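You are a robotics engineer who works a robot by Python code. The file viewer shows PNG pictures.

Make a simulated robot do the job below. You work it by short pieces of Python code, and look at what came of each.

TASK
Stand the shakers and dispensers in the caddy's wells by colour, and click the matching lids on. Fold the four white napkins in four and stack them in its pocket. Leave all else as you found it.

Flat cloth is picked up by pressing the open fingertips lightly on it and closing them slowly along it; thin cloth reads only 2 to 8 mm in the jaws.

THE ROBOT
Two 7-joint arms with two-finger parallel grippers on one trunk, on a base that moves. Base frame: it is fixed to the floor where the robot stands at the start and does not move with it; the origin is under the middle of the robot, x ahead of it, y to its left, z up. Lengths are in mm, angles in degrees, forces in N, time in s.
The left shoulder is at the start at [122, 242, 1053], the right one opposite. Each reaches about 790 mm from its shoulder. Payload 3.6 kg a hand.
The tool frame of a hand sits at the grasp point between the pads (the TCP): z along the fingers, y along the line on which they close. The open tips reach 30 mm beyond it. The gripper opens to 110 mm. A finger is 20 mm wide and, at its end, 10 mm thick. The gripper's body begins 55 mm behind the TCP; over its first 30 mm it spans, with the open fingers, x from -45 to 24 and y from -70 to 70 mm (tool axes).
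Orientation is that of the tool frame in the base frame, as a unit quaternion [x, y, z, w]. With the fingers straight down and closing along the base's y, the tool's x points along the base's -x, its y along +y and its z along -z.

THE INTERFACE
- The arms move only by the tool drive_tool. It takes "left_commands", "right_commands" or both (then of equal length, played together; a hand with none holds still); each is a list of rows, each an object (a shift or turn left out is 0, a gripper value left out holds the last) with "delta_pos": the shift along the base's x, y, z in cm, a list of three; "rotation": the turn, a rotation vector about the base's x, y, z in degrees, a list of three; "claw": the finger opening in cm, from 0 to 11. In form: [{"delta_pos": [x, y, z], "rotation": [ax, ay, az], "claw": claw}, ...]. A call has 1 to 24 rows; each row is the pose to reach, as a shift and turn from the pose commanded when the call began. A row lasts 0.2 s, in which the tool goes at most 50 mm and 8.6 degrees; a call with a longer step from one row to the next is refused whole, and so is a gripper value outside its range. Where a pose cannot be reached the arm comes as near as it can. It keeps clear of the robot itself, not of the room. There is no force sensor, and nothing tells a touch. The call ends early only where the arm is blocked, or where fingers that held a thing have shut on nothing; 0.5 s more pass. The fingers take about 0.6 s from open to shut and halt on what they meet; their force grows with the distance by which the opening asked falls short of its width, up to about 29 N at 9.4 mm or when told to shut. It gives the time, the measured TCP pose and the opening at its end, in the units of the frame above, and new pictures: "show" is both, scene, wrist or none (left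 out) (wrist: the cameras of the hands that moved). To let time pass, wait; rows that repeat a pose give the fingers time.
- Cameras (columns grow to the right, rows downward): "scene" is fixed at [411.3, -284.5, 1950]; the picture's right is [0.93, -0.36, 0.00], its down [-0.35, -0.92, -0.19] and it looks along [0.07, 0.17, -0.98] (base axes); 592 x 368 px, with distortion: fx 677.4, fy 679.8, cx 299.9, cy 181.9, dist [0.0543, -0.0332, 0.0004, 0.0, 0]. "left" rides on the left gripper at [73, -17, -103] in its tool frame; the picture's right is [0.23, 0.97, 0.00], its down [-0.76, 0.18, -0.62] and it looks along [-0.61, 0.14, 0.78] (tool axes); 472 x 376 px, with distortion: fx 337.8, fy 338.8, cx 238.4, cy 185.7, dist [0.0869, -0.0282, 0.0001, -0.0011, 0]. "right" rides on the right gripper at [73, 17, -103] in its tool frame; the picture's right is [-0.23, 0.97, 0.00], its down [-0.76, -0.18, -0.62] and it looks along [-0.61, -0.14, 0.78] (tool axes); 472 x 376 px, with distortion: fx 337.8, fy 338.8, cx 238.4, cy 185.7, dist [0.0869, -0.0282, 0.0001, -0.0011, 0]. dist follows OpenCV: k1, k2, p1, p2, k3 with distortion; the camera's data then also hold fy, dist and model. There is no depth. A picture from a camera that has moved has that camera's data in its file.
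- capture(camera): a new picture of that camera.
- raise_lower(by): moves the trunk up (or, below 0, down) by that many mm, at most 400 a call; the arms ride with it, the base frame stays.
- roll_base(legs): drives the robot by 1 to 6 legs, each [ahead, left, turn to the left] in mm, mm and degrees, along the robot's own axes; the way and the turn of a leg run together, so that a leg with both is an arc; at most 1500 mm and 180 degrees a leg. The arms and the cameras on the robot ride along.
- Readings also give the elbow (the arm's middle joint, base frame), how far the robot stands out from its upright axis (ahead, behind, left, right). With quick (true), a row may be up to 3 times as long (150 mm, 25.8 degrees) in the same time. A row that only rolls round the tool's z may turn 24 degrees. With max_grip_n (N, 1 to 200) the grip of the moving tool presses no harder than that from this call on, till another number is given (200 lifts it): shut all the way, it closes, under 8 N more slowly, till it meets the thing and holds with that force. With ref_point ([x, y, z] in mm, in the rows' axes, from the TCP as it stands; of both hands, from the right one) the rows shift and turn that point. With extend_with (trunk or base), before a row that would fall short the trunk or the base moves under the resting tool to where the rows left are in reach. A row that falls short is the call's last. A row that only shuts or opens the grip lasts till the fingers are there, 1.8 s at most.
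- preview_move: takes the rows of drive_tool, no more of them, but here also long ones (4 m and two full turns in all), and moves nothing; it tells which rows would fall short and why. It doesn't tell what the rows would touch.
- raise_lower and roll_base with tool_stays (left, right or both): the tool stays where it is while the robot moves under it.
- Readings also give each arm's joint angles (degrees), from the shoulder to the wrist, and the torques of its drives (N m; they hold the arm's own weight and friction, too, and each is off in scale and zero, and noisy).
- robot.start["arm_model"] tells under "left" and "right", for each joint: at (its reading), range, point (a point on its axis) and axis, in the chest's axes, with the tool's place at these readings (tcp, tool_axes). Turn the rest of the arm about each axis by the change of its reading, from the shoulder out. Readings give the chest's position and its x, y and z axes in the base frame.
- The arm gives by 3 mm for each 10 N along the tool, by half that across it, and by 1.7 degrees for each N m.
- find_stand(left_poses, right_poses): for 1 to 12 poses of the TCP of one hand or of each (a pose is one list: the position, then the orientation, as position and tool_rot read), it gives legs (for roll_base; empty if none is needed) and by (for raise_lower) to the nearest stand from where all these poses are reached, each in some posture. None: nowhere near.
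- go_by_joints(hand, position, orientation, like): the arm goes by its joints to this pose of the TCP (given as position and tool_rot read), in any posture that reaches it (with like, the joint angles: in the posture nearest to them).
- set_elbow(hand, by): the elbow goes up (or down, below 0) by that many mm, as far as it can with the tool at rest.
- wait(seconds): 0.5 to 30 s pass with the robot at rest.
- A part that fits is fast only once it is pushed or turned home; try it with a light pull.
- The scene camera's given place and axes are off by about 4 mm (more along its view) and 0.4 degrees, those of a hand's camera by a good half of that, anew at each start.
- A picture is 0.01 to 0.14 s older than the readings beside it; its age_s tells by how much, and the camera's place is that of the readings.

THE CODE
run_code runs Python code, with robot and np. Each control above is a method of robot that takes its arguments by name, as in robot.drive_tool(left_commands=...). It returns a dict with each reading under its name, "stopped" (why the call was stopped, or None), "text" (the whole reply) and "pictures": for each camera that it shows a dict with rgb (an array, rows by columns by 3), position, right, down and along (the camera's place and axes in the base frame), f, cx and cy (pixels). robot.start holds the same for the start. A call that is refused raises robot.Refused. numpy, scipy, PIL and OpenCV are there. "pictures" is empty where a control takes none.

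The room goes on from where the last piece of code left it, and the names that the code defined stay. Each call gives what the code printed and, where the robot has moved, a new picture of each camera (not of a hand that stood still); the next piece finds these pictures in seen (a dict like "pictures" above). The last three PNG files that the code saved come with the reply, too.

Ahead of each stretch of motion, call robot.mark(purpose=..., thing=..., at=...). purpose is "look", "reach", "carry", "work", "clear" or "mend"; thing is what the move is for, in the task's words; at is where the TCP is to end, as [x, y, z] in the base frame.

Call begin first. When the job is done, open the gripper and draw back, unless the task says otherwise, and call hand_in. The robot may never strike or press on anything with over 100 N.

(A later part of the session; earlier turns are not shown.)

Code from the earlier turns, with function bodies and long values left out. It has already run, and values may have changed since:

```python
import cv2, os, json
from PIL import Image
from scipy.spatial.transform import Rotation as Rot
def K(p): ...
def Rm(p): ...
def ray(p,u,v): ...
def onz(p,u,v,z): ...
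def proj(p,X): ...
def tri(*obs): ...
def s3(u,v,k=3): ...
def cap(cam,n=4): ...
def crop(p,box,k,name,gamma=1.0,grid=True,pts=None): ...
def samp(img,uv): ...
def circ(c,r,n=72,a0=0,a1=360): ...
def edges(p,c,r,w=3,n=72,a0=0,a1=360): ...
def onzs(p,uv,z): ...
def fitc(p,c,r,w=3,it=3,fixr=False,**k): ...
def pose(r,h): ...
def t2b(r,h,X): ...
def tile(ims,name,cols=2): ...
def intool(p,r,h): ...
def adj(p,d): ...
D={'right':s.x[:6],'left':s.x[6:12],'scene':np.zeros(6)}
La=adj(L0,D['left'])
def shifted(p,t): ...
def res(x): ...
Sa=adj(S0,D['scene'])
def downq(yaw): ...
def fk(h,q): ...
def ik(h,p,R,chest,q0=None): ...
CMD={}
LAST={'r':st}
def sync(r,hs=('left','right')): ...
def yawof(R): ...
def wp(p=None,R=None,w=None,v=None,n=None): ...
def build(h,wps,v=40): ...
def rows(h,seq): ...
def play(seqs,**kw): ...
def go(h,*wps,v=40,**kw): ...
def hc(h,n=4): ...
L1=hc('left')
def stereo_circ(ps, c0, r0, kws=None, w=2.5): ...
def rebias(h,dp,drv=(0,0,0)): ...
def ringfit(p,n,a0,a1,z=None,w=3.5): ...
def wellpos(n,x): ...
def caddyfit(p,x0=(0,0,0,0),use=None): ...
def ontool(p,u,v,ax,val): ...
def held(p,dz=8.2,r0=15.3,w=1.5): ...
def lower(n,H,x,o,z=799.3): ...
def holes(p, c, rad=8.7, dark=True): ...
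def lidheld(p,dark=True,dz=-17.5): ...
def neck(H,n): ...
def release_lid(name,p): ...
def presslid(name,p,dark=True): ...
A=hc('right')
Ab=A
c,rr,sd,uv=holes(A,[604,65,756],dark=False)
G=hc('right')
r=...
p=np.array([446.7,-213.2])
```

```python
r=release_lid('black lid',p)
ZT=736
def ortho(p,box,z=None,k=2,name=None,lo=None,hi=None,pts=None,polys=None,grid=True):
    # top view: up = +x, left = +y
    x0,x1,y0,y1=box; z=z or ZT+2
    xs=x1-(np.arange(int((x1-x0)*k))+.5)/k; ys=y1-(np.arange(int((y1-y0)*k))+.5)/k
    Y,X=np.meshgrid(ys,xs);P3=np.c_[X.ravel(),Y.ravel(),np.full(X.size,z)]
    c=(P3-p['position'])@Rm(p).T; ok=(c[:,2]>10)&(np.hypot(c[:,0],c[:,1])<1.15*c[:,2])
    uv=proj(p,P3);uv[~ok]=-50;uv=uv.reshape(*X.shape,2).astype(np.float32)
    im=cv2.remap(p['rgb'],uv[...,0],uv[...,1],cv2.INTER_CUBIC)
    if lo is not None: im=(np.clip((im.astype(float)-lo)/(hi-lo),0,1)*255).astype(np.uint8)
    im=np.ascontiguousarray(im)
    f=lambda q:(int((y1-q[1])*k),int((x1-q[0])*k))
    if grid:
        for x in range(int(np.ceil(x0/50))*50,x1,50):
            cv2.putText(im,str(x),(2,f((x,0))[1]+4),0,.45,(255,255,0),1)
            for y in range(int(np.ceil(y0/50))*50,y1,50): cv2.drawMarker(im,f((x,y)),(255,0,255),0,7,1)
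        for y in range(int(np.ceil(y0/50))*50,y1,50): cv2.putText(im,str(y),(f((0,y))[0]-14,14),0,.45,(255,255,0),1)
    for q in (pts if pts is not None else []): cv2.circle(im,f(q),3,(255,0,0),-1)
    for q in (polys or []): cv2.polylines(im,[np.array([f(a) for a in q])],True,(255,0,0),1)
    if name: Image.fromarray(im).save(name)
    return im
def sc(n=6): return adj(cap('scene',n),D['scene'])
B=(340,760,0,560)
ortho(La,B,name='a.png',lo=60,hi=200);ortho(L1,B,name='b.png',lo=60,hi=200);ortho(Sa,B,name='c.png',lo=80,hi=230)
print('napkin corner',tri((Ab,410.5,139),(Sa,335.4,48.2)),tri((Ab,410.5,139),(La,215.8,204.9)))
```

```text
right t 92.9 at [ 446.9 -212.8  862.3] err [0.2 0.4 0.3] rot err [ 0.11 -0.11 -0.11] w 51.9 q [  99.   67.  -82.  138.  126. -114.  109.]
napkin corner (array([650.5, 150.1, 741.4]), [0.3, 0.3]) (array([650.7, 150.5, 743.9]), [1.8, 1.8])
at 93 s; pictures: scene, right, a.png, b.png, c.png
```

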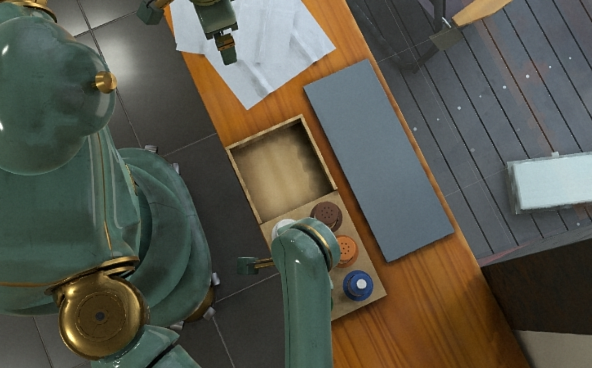

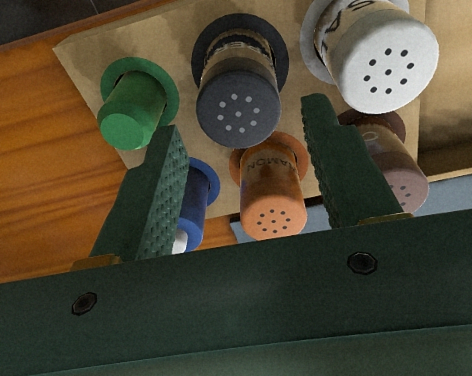

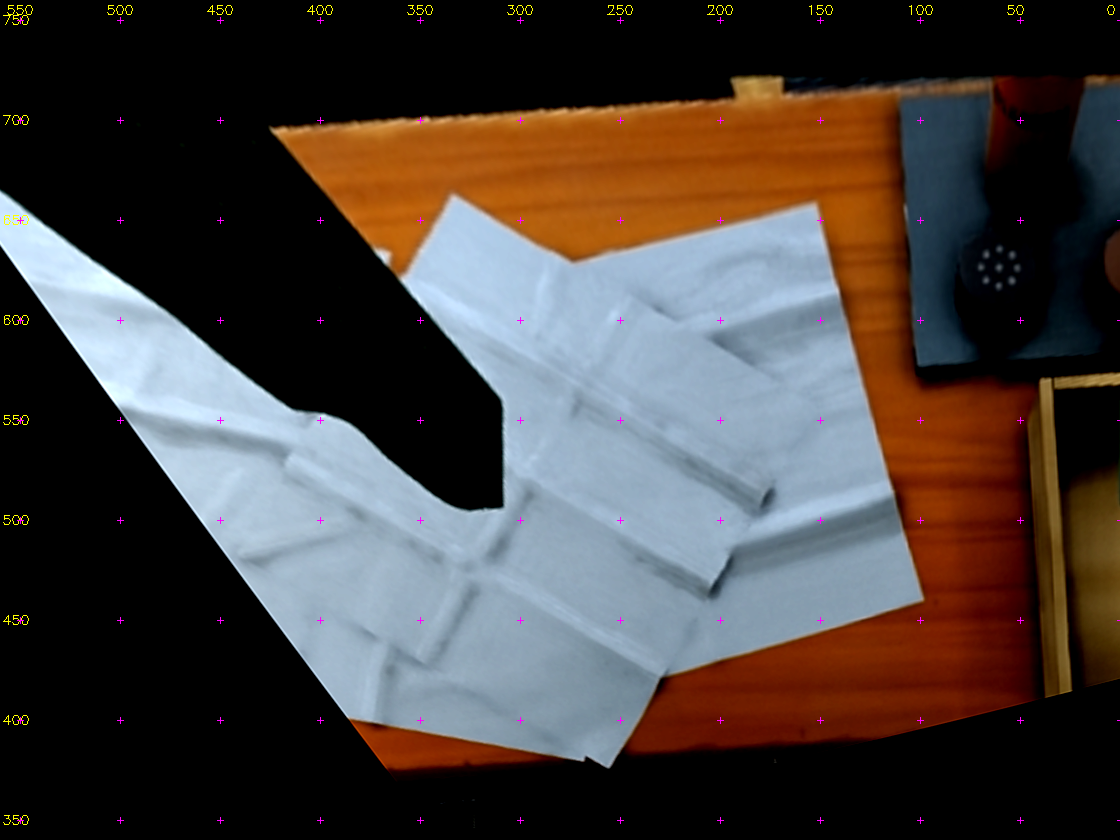

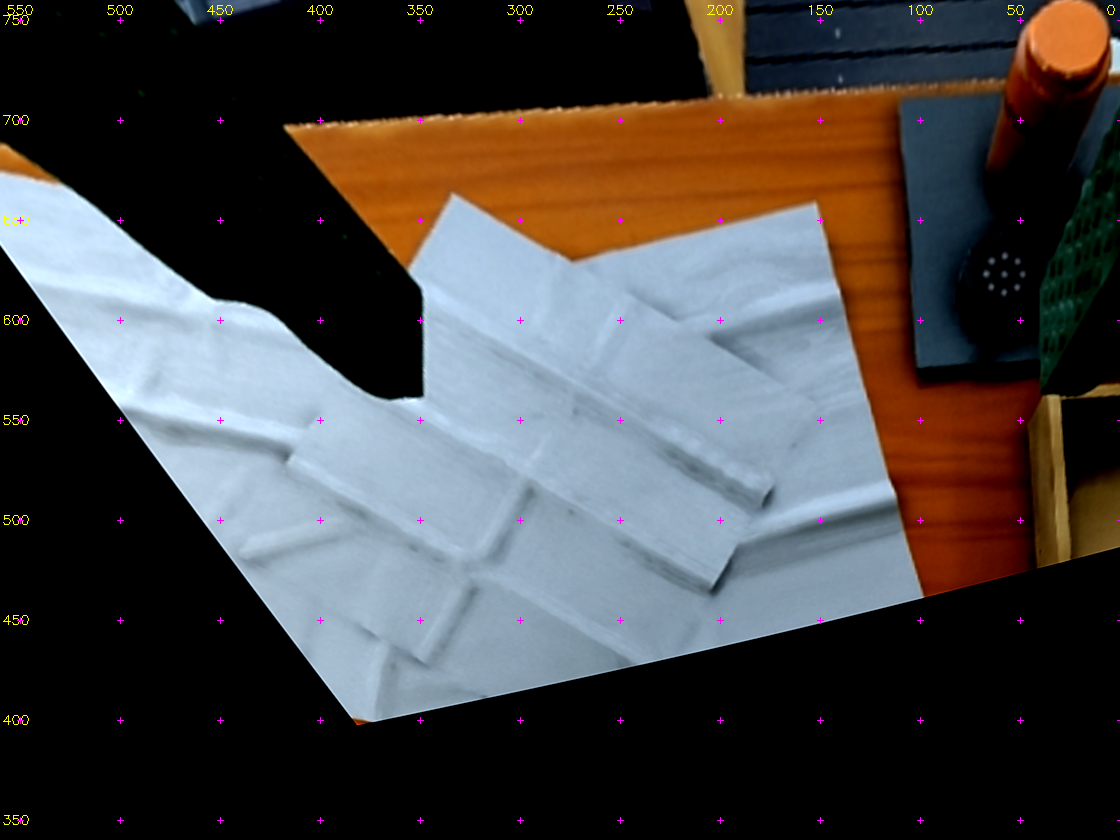

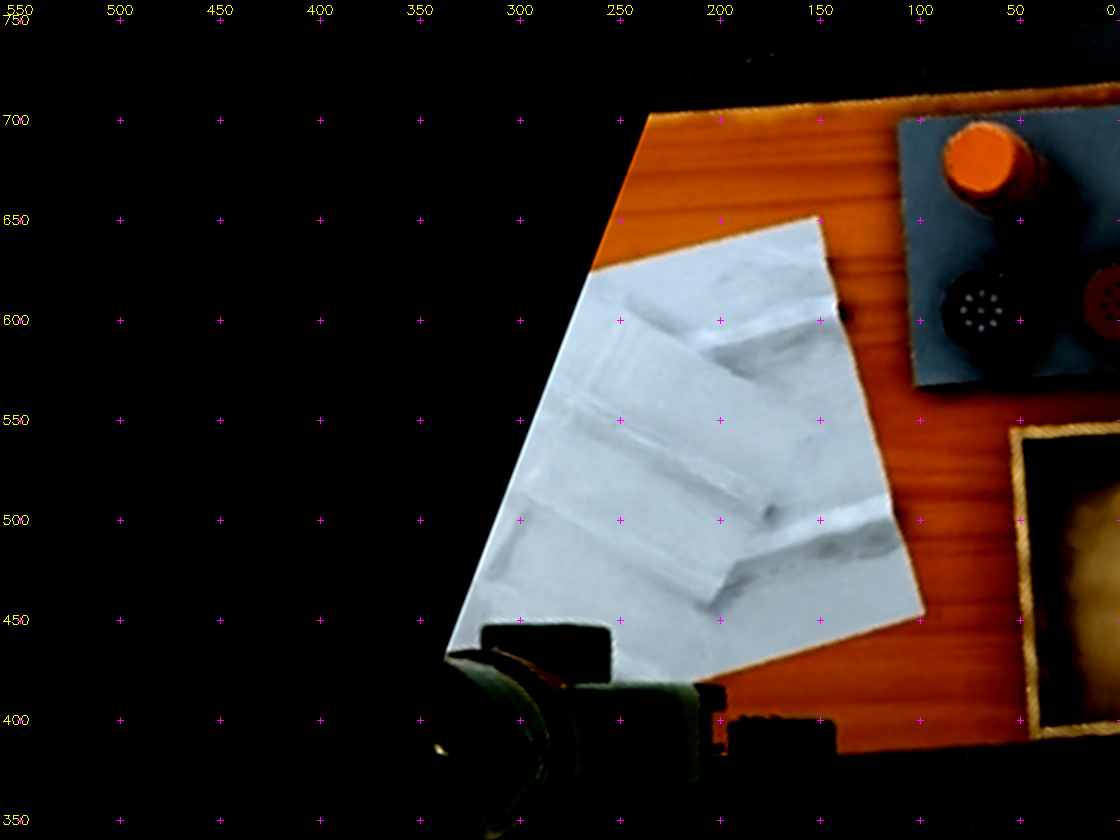

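```python
robot.mark(purpose='reach',thing='white napkins',at=[430,0,930])
r=play({'right':build('right',[wp([440,-205,930],0,70)]),'left':build('left',[wp([385,140,1020],0,110,n=2)])})
r=robot.roll_base(legs=[[-5,215,0]]);LAST['r']=r;sync(r);print(r['text'])
L2=hc('left',8);R2=hc('right',8);S2=sc()
B=(330,760,60,720)
ortho(L2,B,name='a.png',lo=60,hi=220);ortho(R2,(330,760,-200,460),name='b.png',lo=40,hi=250)
```

```text
right t 93.7 at [ 439.9 -204.6  931. ] err [-0.1  0.4  1. ] rot err [-0.23  0.   -0.23] w 70.0 q [ 113.   64.  -81.  138.  144. -121.  116.]
left t 93.7 at [ 384.1  139.8 1019.5] err [-0.9 -0.2 -0.5] rot err [ 0.   -0.34  0.34] w 110.0 q [ 142.   33.  -88.  133.  158. -103.  131.]
time_s: 95.6
left_position: [380.5, 348.5, 1019.8]
left_tool_rot: [-0.001, 1.0, -0.001, 0.001]
left_width: 110.0
left_joint angles: [142.2, 33.4, -88.5, 132.7, 158.4, -103.2, 130.8]
left_joint torques: [10.83, 0.03, 4.04, -3.71, -0.01, 0.07, -0.03]
left_elbow: [398.1, 636.9, 1215.9]
right_position: [435.4, 3.9, 930.6]
right_tool_rot: [0.003, 1.0, 0.002, 0.0]
right_width: 70.0
right_joint angles: [112.5, 64.6, -80.6, 137.9, 144.1, -120.8, 116.0]
right_joint torques: [9.58, -1.34, 6.08, -0.96, 0.1, -0.2, 0.12]
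right_elbow: [329.9, -262.9, 1075.0]
trunk travel left (down, up): [-172.0, 591.0]
robot x, y, heading: [51.1, 246.1, -0.1]
stands out: [440.0, 310.0, 450.0, 580.0]
chest position: [154.3, 248.9, 1059.0]
chest axes: [[0.9585, -0.0028, -0.2852], [0.0027, 1.0, -0.0007], [0.2852, -0.0001, 0.9585]]
at 96 s; pictures: scene, right, left, a.png, b.png
```

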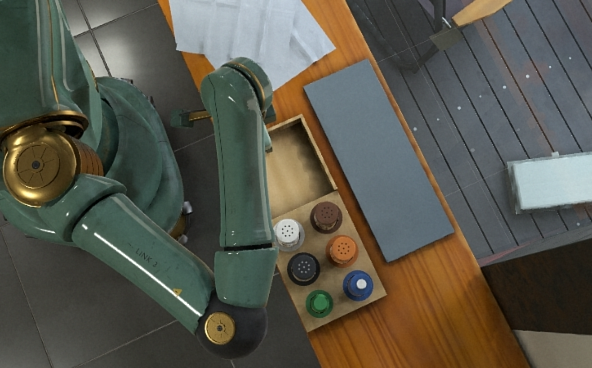

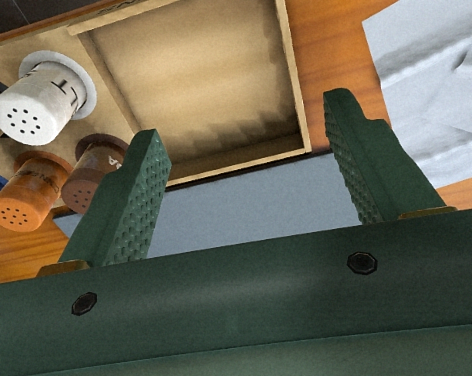

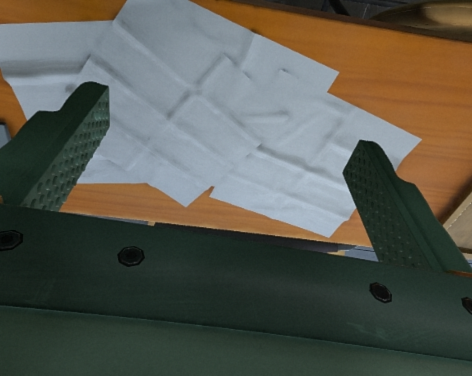

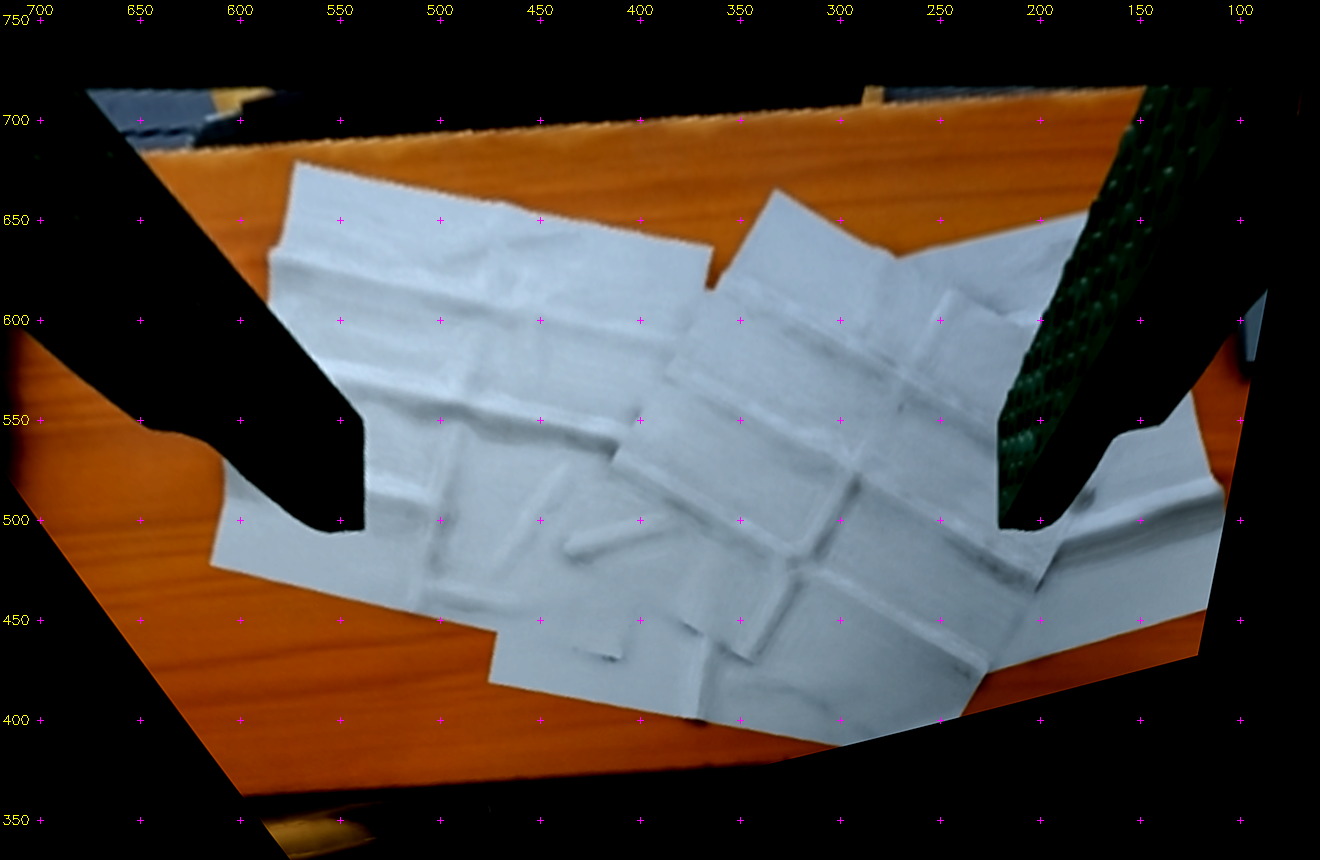

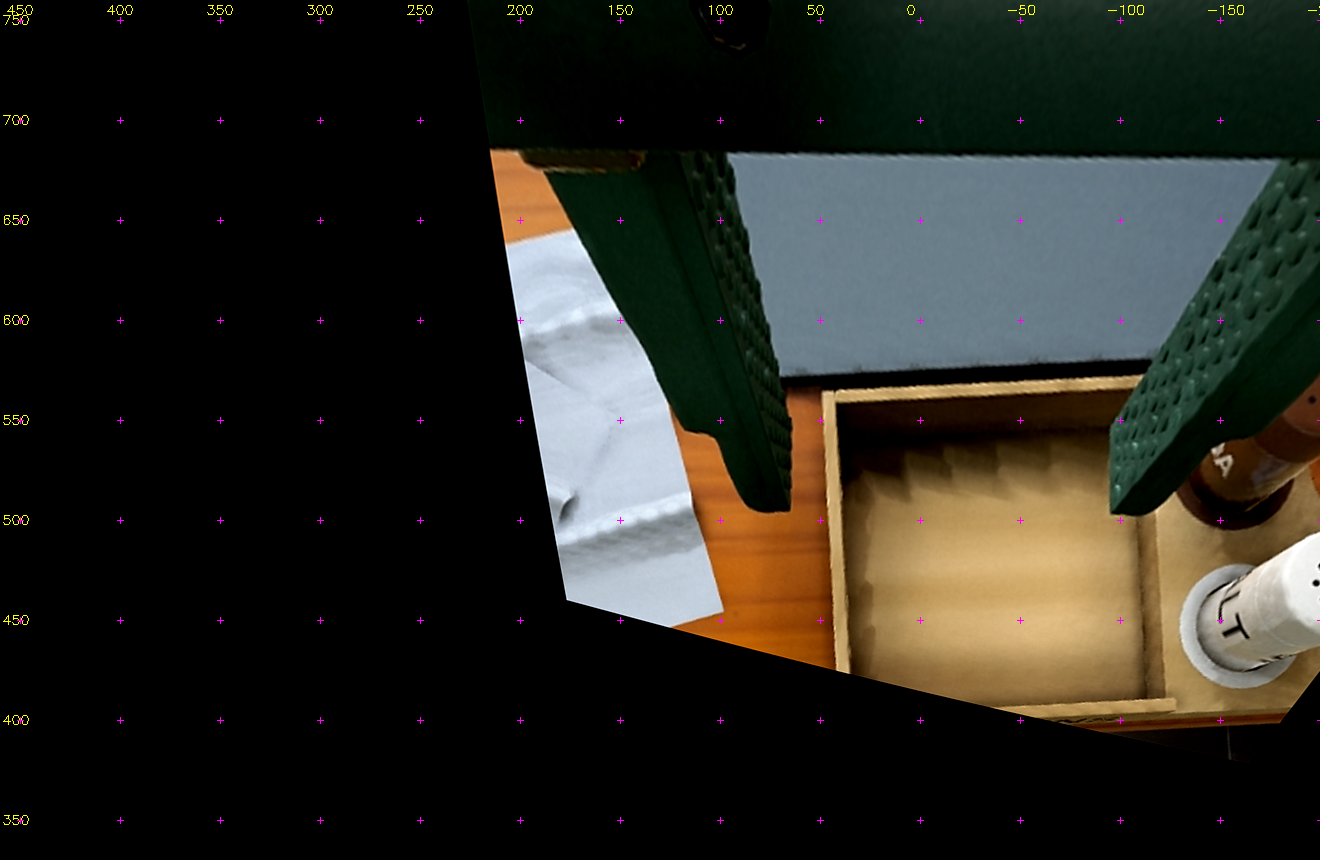

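```python
NAP={'D':[(676,571),(634,364),(428,409),(474,614)],'B':[(661,333),(553,153),(375,256),(481,436)],'C':[(417,475),(380,268),(586,230),(623,437)],'A':[(454,97),(651,150),(598,352),(401,299)]}
im=ortho(L2,(350,720,200,660),z=741,k=3,lo=95,hi=200,polys=[NAP['D']],name='a.png')
cD=np.mean(NAP['D'],0);u=np.array(NAP['D'][0])+NAP['D'][1]-np.array(NAP['D'][2])-NAP['D'][3];u=u/np.linalg.norm(u);print(cD,u)
r=LAST['r'];ch=(np.array(r['chest position']),r['chest axes'])
phi=np.degrees(np.arctan2(-u[1],-u[0]));print(phi)
def chestat(x,y,hd):
    M=Rot.from_euler('z',hd,degrees=True); return (np.array([x,y,0])+M.apply([103,0,1059]),M.apply(np.array(robot.start['chest axes'])))
def segd(a,b,c,d):
    t=np.linspace(0,1,20)[:,None];P1=a+(b-a)*t;P2=c+(d-c)*t;return np.min(np.linalg.norm(P1[:,None]-P2[None],axis=2))
def pairtest(pr,pl,phi,base,z=768):
    ch=chestat(*base);out=[];S={}
    for h,p,yw in (('right',pr,phi),('left',pl,phi-180)):
        q0=np.array([100,30,-90,90,120,-105,90-(yw-base[2])*(1 if h=='right' else -1)])
        q,e=ik(h,[*p,z],downq(yw),ch,q0);S[h]=fk(h,q)[2];out+=[q.round(),round(e,1)]
    print(base,*out,'forearm gap',round(segd(S['right'][3],S['right'][5],S['left'][3],S['left'][5])))
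for base in [(51,246,0),(60,350,0),(60,420,0),(60,300,15),(60,350,15),(70,300,25)]:
    pairtest(cD+75*u,cD-75*u,phi,base)
```

```text
[553.  489.5] [ 0.98 -0.21]
167.82854179141253
(51, 246, 0) [ 94. -23. -90.  42. 106. -93. -74.] 69.7 [ 92.  63. -93. 127. 105. -98.  83.] 0.0 forearm gap 148
(60, 350, 0) [ 96. -19. -93.  40. 114. -99. -77.] 0.0 [  94.   44.  -96.  126.  105. -101.  103.] 0.0 forearm gap 138
(60, 420, 0) [  96.   -3.  -93.   63.  113. -100.  -71.] 0.0 [  96.   30.  -98.  120.  107. -101.  111.] 0.0 forearm gap 144
(60, 300, 15) [  96.    0.  -92.   61.  113. -100.  -61.] 0.0 [  96.   30.  -96.  113.  108. -100.   88.] 0.0 forearm gap 149
(60, 350, 15) [  96.   11.  -92.   74.  112. -100.  -58.] 0.0 [  97.   21.  -97.  110.  108. -100.   94.] 0.0 forearm gap 150
(70, 300, 25) [  96.   19.  -92.   81.  112. -100.  -49.] 0.0 [  97.   16.  -97.  103.  109. -100.   83.] 0.0 forearm gap 150
at 96 s; pictures: a.png
```

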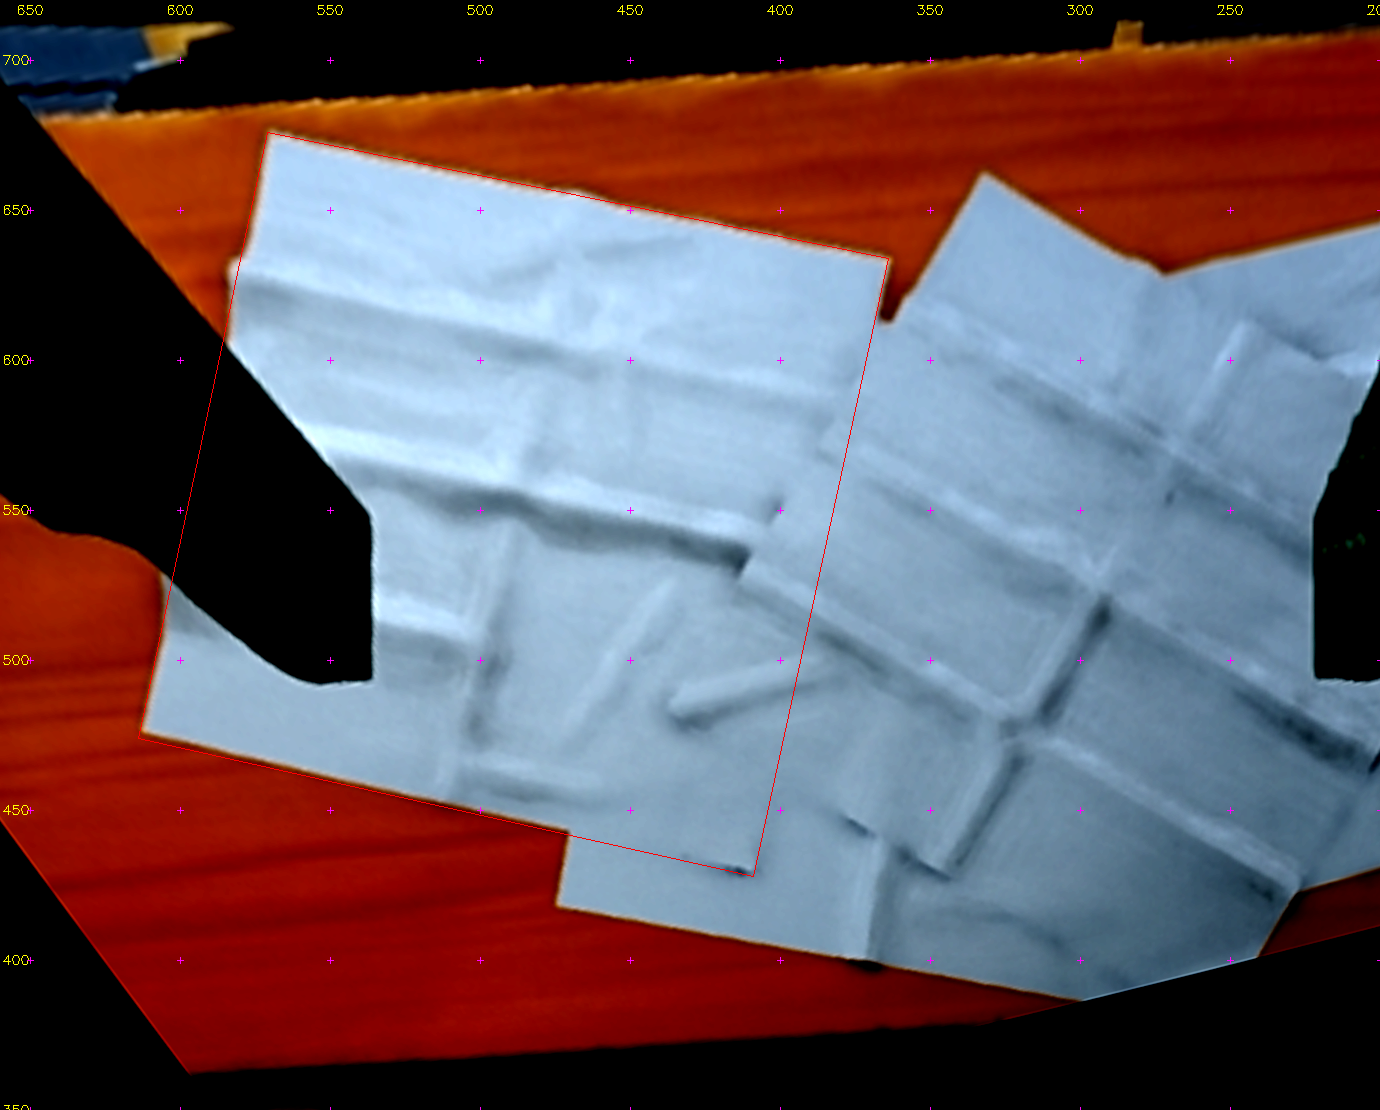

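```python
robot.mark(purpose='reach',thing='first white napkin',at=[626,474,768])
r=robot.roll_base(legs=[[20,95,15]]);LAST['r']=r;sync(r);print(r['robot x, y, heading'],r['stopped'],CMD['left'][0],CMD['right'][0])
pr=cD+75*u;pl=cD-75*u
sr=build('right',[wp([560,330,900],phi-70,55),wp([*pr,860],phi,42)])
sl=build('left',[wp([*pl,860],phi-180,42,n=len(sr)-6)])
sl=sl+[sl[-1]]*6
pv=robot.preview_move(right_commands=rows('right',sr),left_commands=rows('left',sl));print(len(sr),pv['text'])
```

```text
[59.0, 340.9, 15.1] None [ 350.5  527.4 1019.4] [493.9 209.3 930.7]
20 every row is in reach
at 97 s; pictures: scene, right, left
```

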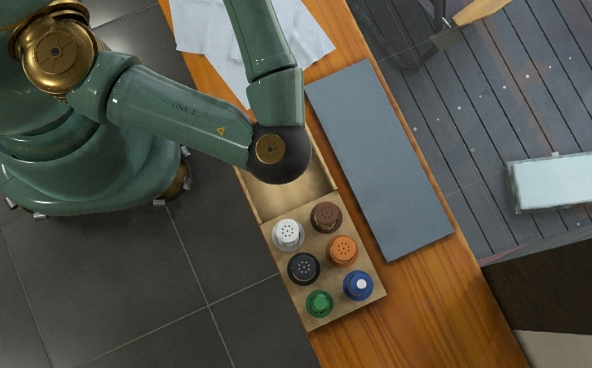

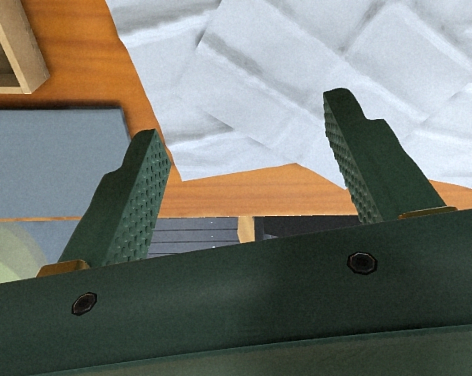

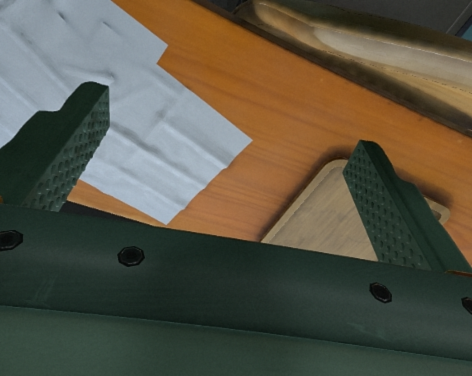

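```python
L3=hc('left',6);R3=hc('right',6)
r=play({'right':sr,'left':sl})
L4=hc('left',6);R4=hc('right',6)
B=(400,720,330,660)
tile([ortho(L4,B,z=740,lo=30,hi=230,polys=[NAP['D']]),ortho(R4,B,z=740,lo=30,hi=255,polys=[NAP['D']])],'a.png')
ortho(L3,(330,720,330,900),z=740,lo=0,hi=230,polys=[NAP['D']],name='b.png');
```

```text
right t 102.6 at [626.8 472.5 859.5] err [ 0.49 -1.19 -0.5 ] rot err [0.01 0.11 0.11] w 42.0 q [  89.    7.  -63.   76.  119. -139.  -38.]
left t 102.6 at [479.3 504.5 860.4] err [-0.39 -0.81  0.4 ] rot err [-0.14 -0.22 -0.  ] w 42.0 q [ 109.   22.  -93.  113.  124. -105.   97.]
at 103 s; pictures: scene, right, left, a.png, b.png
```

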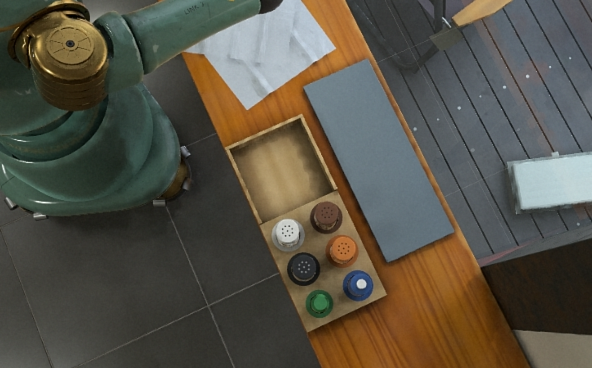

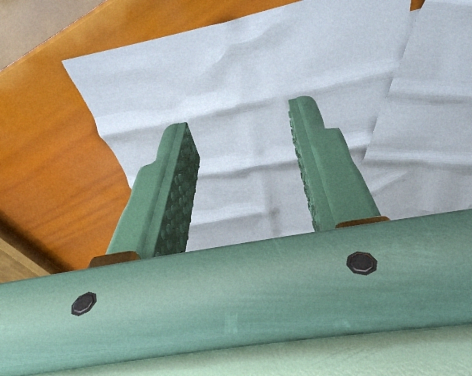

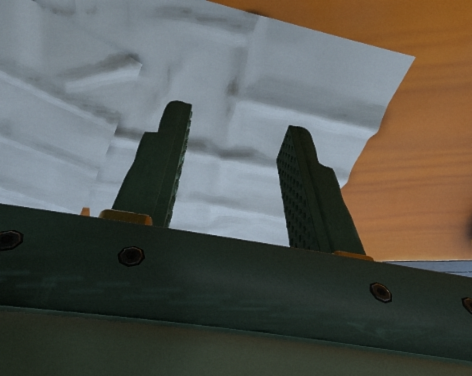

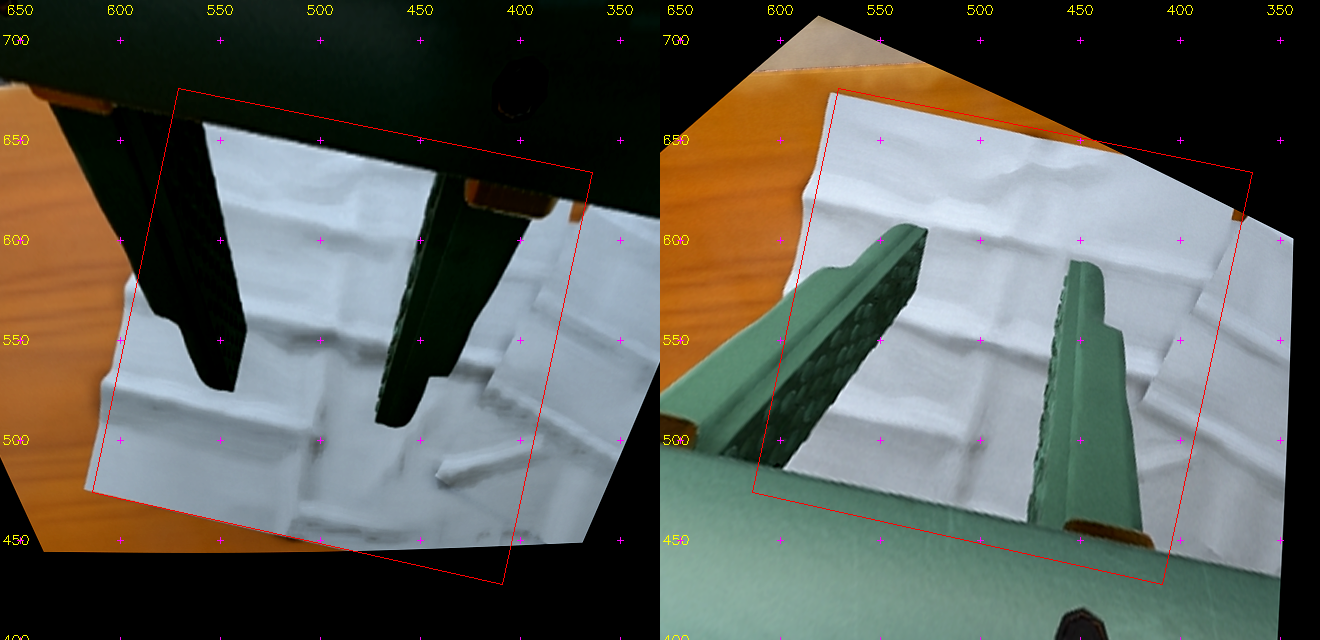

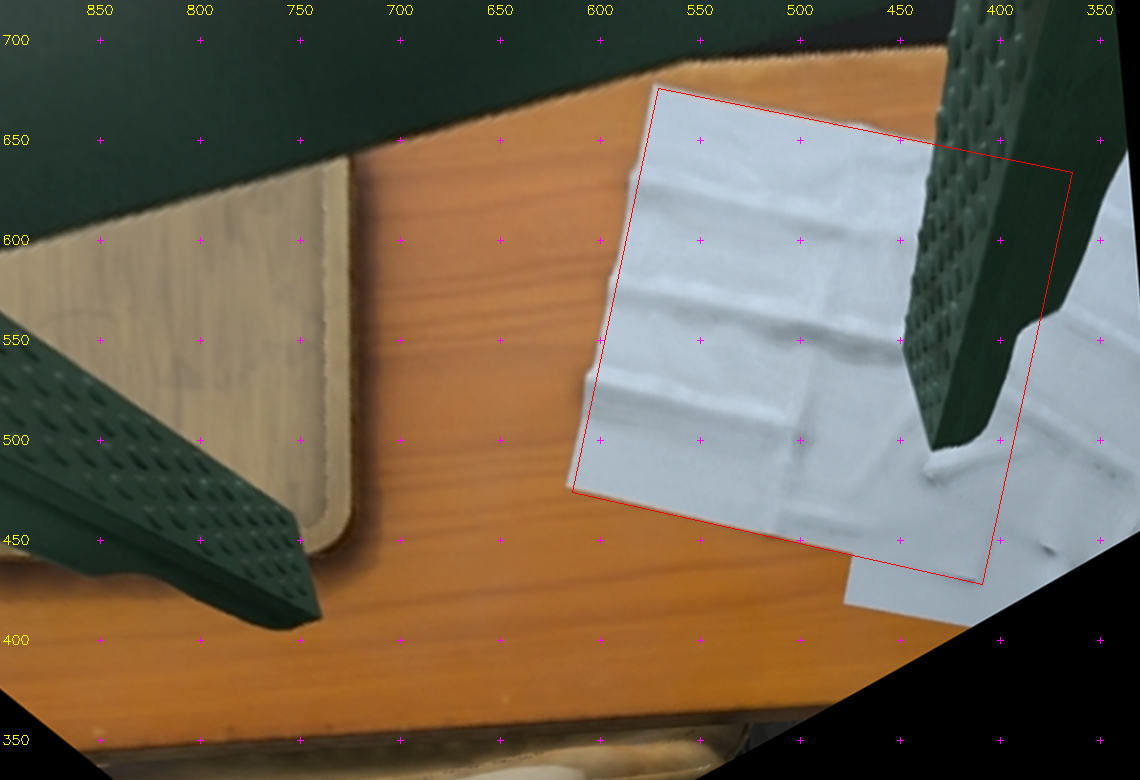

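```python
def corner(p,u,v,w=4):
    g=p['rgb'].astype(np.float32);g=np.ascontiguousarray(g[...,2]-g[...,0])
    c=cv2.cornerSubPix(g,np.array([[[u,v]]],np.float32),(w,w),(-1,-1),(3,40,.001))[0,0];return float(c[0]),float(c[1])
o4=[(L4,*corner(L4,414,56)),(L3,*corner(L3,252,140)),(L2,*corner(L2,421,139))]
o1=[(R4,*corner(R4,62,61)),(L3,*corner(L3,168,223)),(L2,*corner(L2,330,237))]
print([o[1:] for o in o4+o1]);print(tri(*o4),tri(*o1),tri(*o4[1:]),tri(*o1[1:]))
print('A2',tri((R3,*corner(R3,182,181)),(Ab,*corner(Ab,410,139)),(Sa,335.4,48.2)))
print(LAST['r']['left_joint torques'],LAST['r']['right_joint torques'])
```

```text
[(415.17486572265625, 56.71171569824219), (252.15699768066406, 139.7135467529297), (421.45208740234375, 138.82913208007812), (61.0867805480957, 60.43918991088867), (164.96046447753906, 226.0417022705078), (327.17889404296875, 238.9848175048828)]
(array([478.2, 618.5, 735.3]), [2.3, 0.9, 1.6]) (array([675.1, 569.7, 746.1]), [1.3, 2.0, 3.1]) (array([480.3, 619.1, 732.3]), [0.3, 0.3]) (array([688.1, 574.4, 733.5]), [0.2, 0.2])
A2 (array([651.2, 151.3, 737.6]), [1.7, 1.8, 0.2])
[16.26, 0.58, 6.18, 0.18, 0.08, -0.01, 0.02] [17.51, -1.64, 6.57, 3.04, 0.02, -0.16, 0.07]
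at 103 s; pictures: none, as the robot has not moved
```

```python
def go2(wr,wl,v=40,**kw):
    a=build('right',wr,v);b=build('left',wl,v);return play({'right':a,'left':b},**kw)
vD=np.array([-u[1],u[0]])
pr=cD+75*u+3.2*vD;pl=cD-75*u+3*vD
r=go2([wp([*pr,778],n=3),wp([*pr,764.5],n=3)],[wp([*pl,778],n=3),wp([*pl,764.5],n=3)])
print(r['left_joint torques'],r['right_joint torques'])
def both(name='a.png',k=2,box=(0,0,472,280),g=(.8,1.2)):
    a=hc('left');b=hc('right');tile([crop(a,box,k,'/tmp/t.png',g[0]),crop(b,box,k,'/tmp/t.png',g[1])],name,cols=1 if (box[2]-box[0])*k>800 else 2);os.remove('/tmp/t.png');return a,b
L5,R5=both()
```

```text
right t 104.3 at [627.2 475.4 769. ] err [ 0.21 -1.42  4.5 ] rot err [ 0.55 -0.29  0.24] w 41.9 q [  76.    4.  -60.   72.   98. -129.  -52.]
left t 104.3 at [479.  506.9 766.3] err [-1.32 -1.35  1.8 ] rot err [ 0.09 -0.24  0.11] w 42.0 q [  96.   22.  -97.  110.  108. -101.   93.]
[14.71, 0.53, 4.98, 1.28, 0.15, 0.03, 0.09] [12.58, -1.41, 3.25, 2.17, -0.13, -0.14, 0.05]
at 104 s; pictures: scene, right, left, a.png
```

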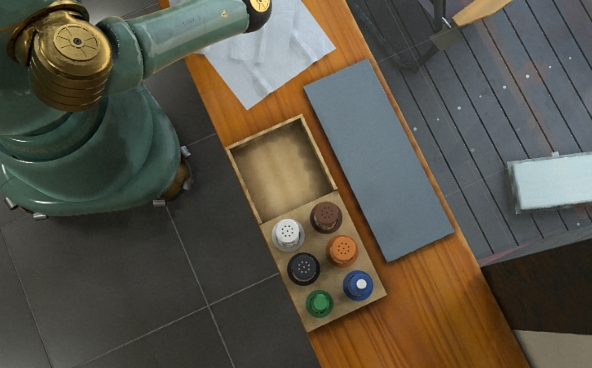

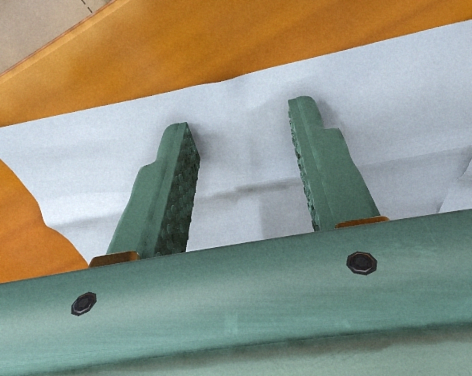

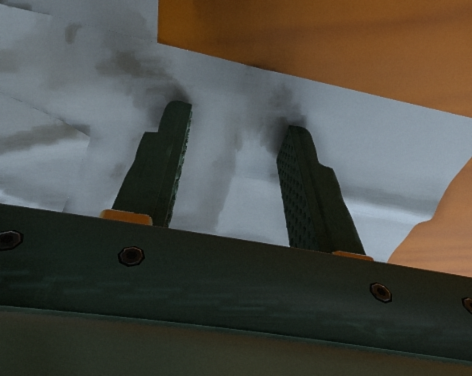

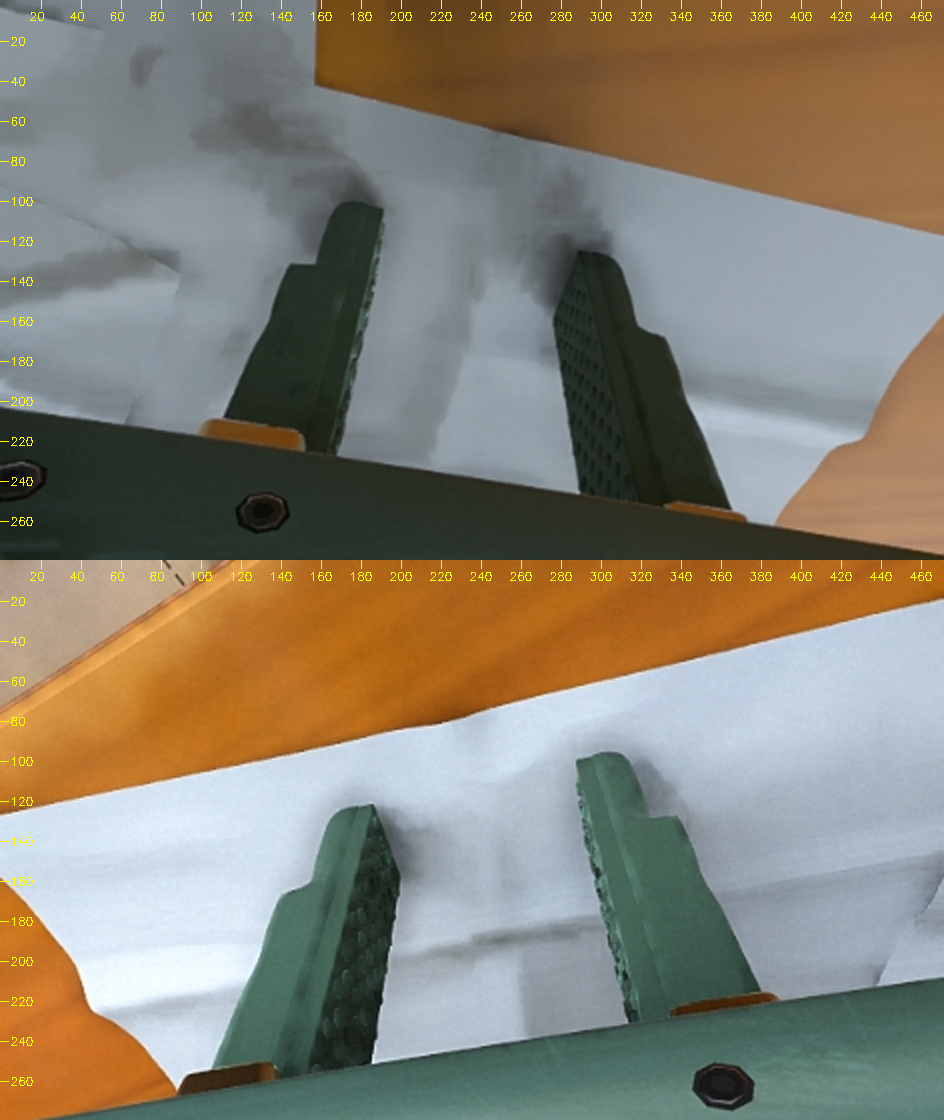

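```python
robot.mark(purpose='work',thing='first white napkin',at=[627,475,768])
def closing(w0): 
    ws=list(np.arange(w0-6,11.9,-6)); return [wp(w=float(w)) for w in ws]+[wp(w=5),wp(w=0),wp(w=0)]
r=go2([wp([*pr,766.8])]+closing(42),[wp([*pl,764.3])]+closing(42))
L5,R5=both()
```

```text
right t 112.7 at [627.1 476.3 769.1] err [ 0.11 -0.52  2.3 ] rot err [ 0.32 -0.26 -0.  ] w 1.7 q [  76.    4.  -60.   72.   99. -129.  -51.]
left t 112.7 at [480.  507.  766.2] err [-0.32 -1.25  1.9 ] rot err [ 0.22 -0.14  0.11] w 1.8 q [  96.   22.  -97.  110.  108. -101.   93.]
at 113 s; pictures: scene, right, left, a.png
```

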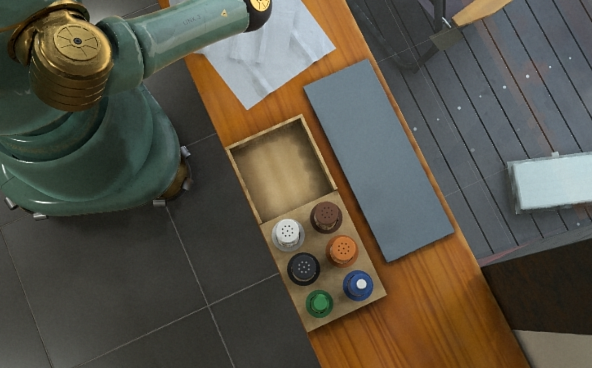

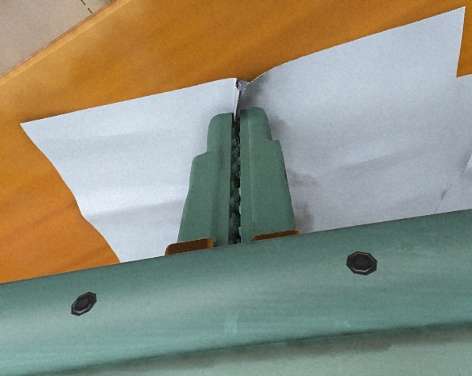

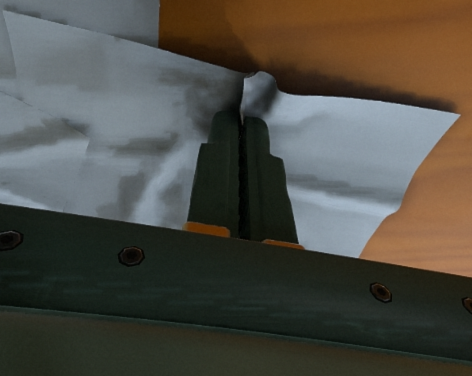

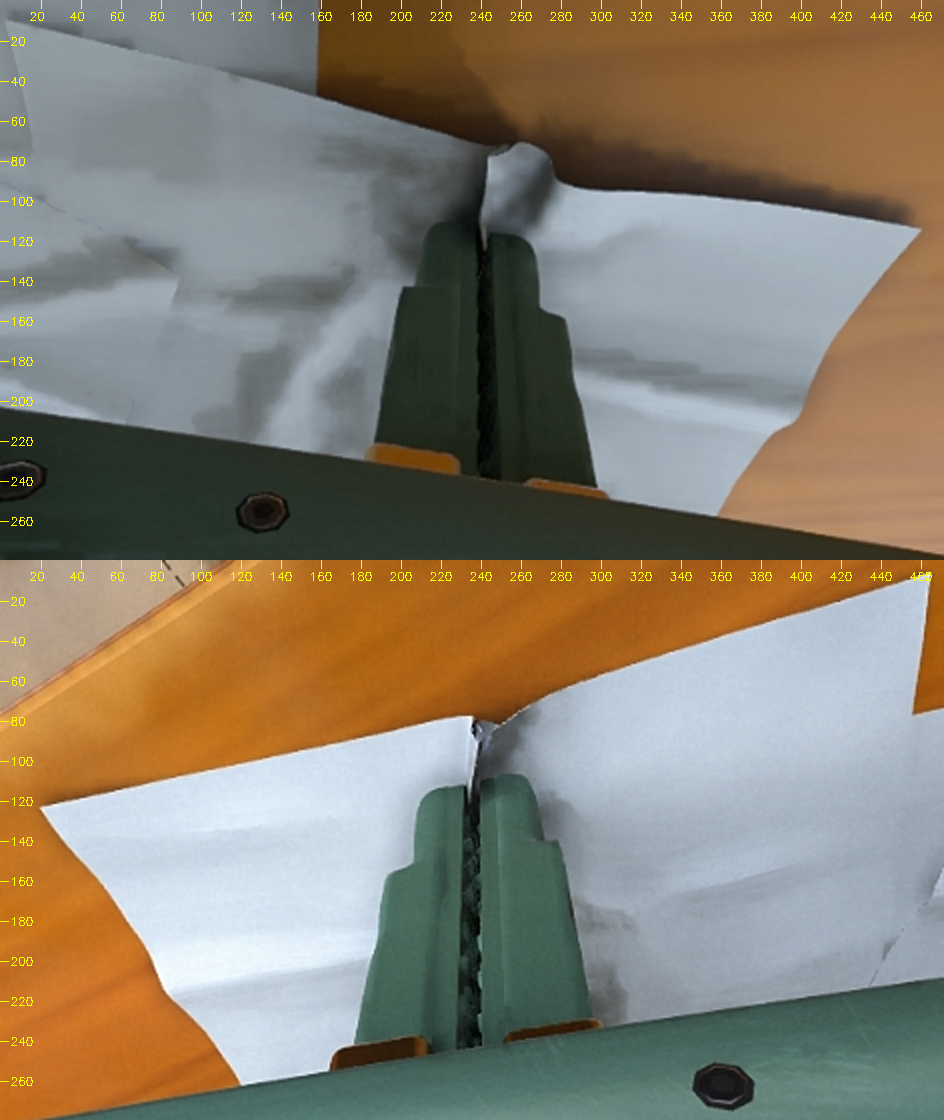

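```python
for p_,uvs in ((R5,[(20,123),(465,7)]),(L5,[(460,114),(4,9)])):
    for uv in uvs: print(ontool(p_,*uv,2,29))
r=go2([wp([*pr,790],n=2),wp([*pr,868],n=4)],[wp([*pl,787.5],n=2),wp([*pl,865.5],n=4)])
L5,R5=both()
```

```text
[ 24.8 -87.8  29. ]
[28.89 81.82 29.  ]
[29.82 89.72 29.  ]
[ 29.26 -88.16  29.  ]
right t 114.4 at [627.7 475.6 867.9] err [ 0.71 -1.22 -0.1 ] rot err [-0.11  0.01 -0.12] w 1.7 q [  90.    6.  -62.   75.  120. -141.  -37.]
left t 114.4 at [479.7 508.  865.9] err [-0.62 -0.25  0.4 ] rot err [ 0.1  -0.13  0.11] w 1.8 q [ 109.   23.  -93.  113.  125. -106.   97.]
at 116 s; pictures: scene, right, left, a.png
```

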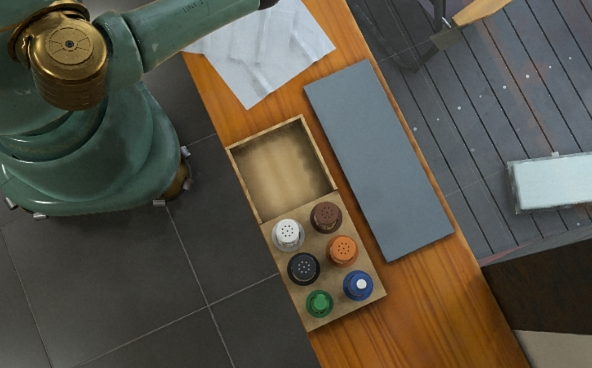

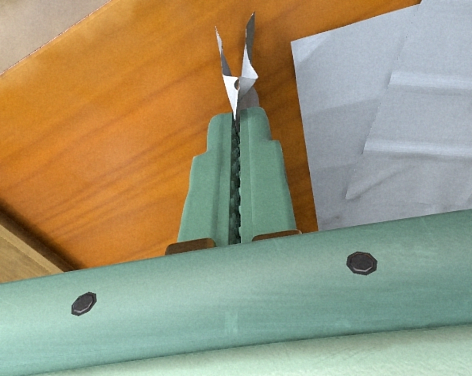

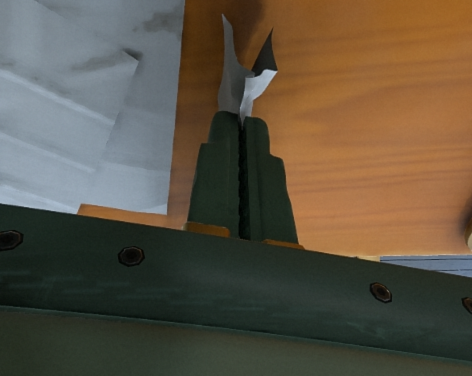

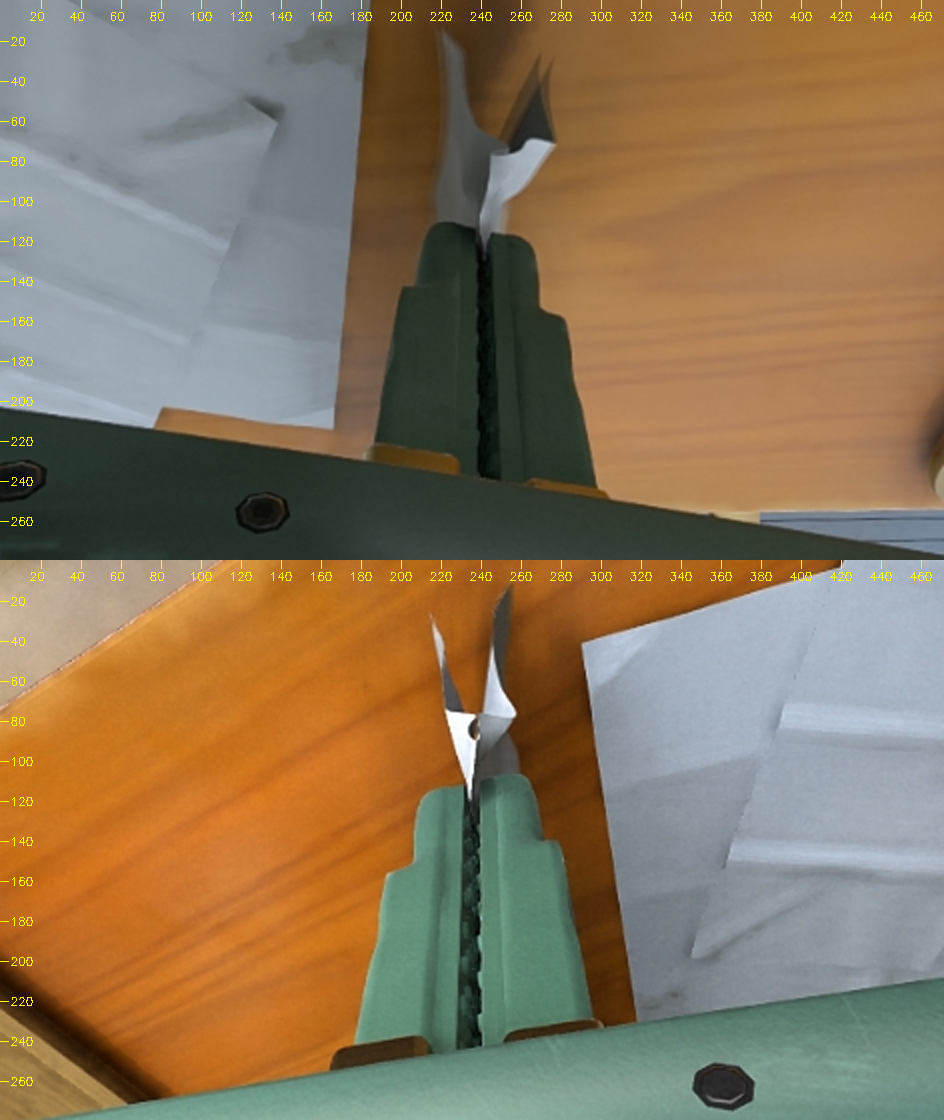

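```python
def tiltR(yaw,d,th):
    d=np.r_[d,0]; ax=np.cross([0,0,1],d); return Rot.from_rotvec(ax*np.radians(th))*downq(yaw)
def tipwp(xy,ztab,h,yaw,d,th,w=None,n=None):
    R=tiltR(yaw,d,th); T=np.r_[xy,ztab+h]; return wp(T-30*R.apply([0,0,1]),R,w,n=n)
LAY=[(14,87,0),(38,74,4),(62,56,10),(82,38,17),(97,24,24),(107,14,30)]
def laypath(xy,ztab,yaw,d,lay=LAY,n=2): return [tipwp(xy+s*d,ztab,h,yaw,d,th,n=n) for s,h,th in lay]
ZR,ZL=738.5,736.
sr0=pr-45*u+97*vD; sl0=pl-45*u+97*vD; d=-vD
a=build('right',[wp([*sr0,ZR+132],n=5)]+laypath(sr0,ZR,phi,d));b=build('left',[wp([*sl0,ZL+132],n=5)]+laypath(sl0,ZL,phi-180,d))
pv=robot.preview_move(right_commands=rows('right',a),left_commands=rows('left',b));print(pv['text'])
if 'every row' in pv['text']:
    robot.mark(purpose='work',thing='first white napkin',at=list(a[-1][0]))
    r=play({'right':a[:5],'left':b[:5]})
    L5,R5=both('b.png')
    r=play({'right':a[5:],'left':b[5:]})
    L5,R5=both()
```

```text
every row is in reach
right t 120.0 at [603.9 579.9 870. ] err [ 0.45 -1.22 -0.5 ] rot err [ 0.14  0.22 -0.12] w 1.7 q [  93.  -15.  -60.   50.  107. -133.  -47.]
left t 120.0 at [456.8 611.1 868.5] err [ 0.02 -1.45  0.5 ] rot err [ 0.23 -0.02  0.11] w 1.8 q [ 108.   43.  -91.  122.  126. -109.   87.]
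right t 123.2 at [578.  460.7 778.2] err [ 0.27 -1.16 -0.28] rot err [-0.07 -0.1   0.14] w 1.7 q [  56.   18.  -47.  107.   81. -106.  -62.]
left t 123.2 at [430.7 492.1 777.1] err [-0.36 -1.2   1.12] rot err [ 0.19 -0.09  0.03] w 1.8 q [ 111.   -1. -115.  113.  122. -117.  127.]
at 123 s; pictures: scene, right, left, b.png, a.png
```

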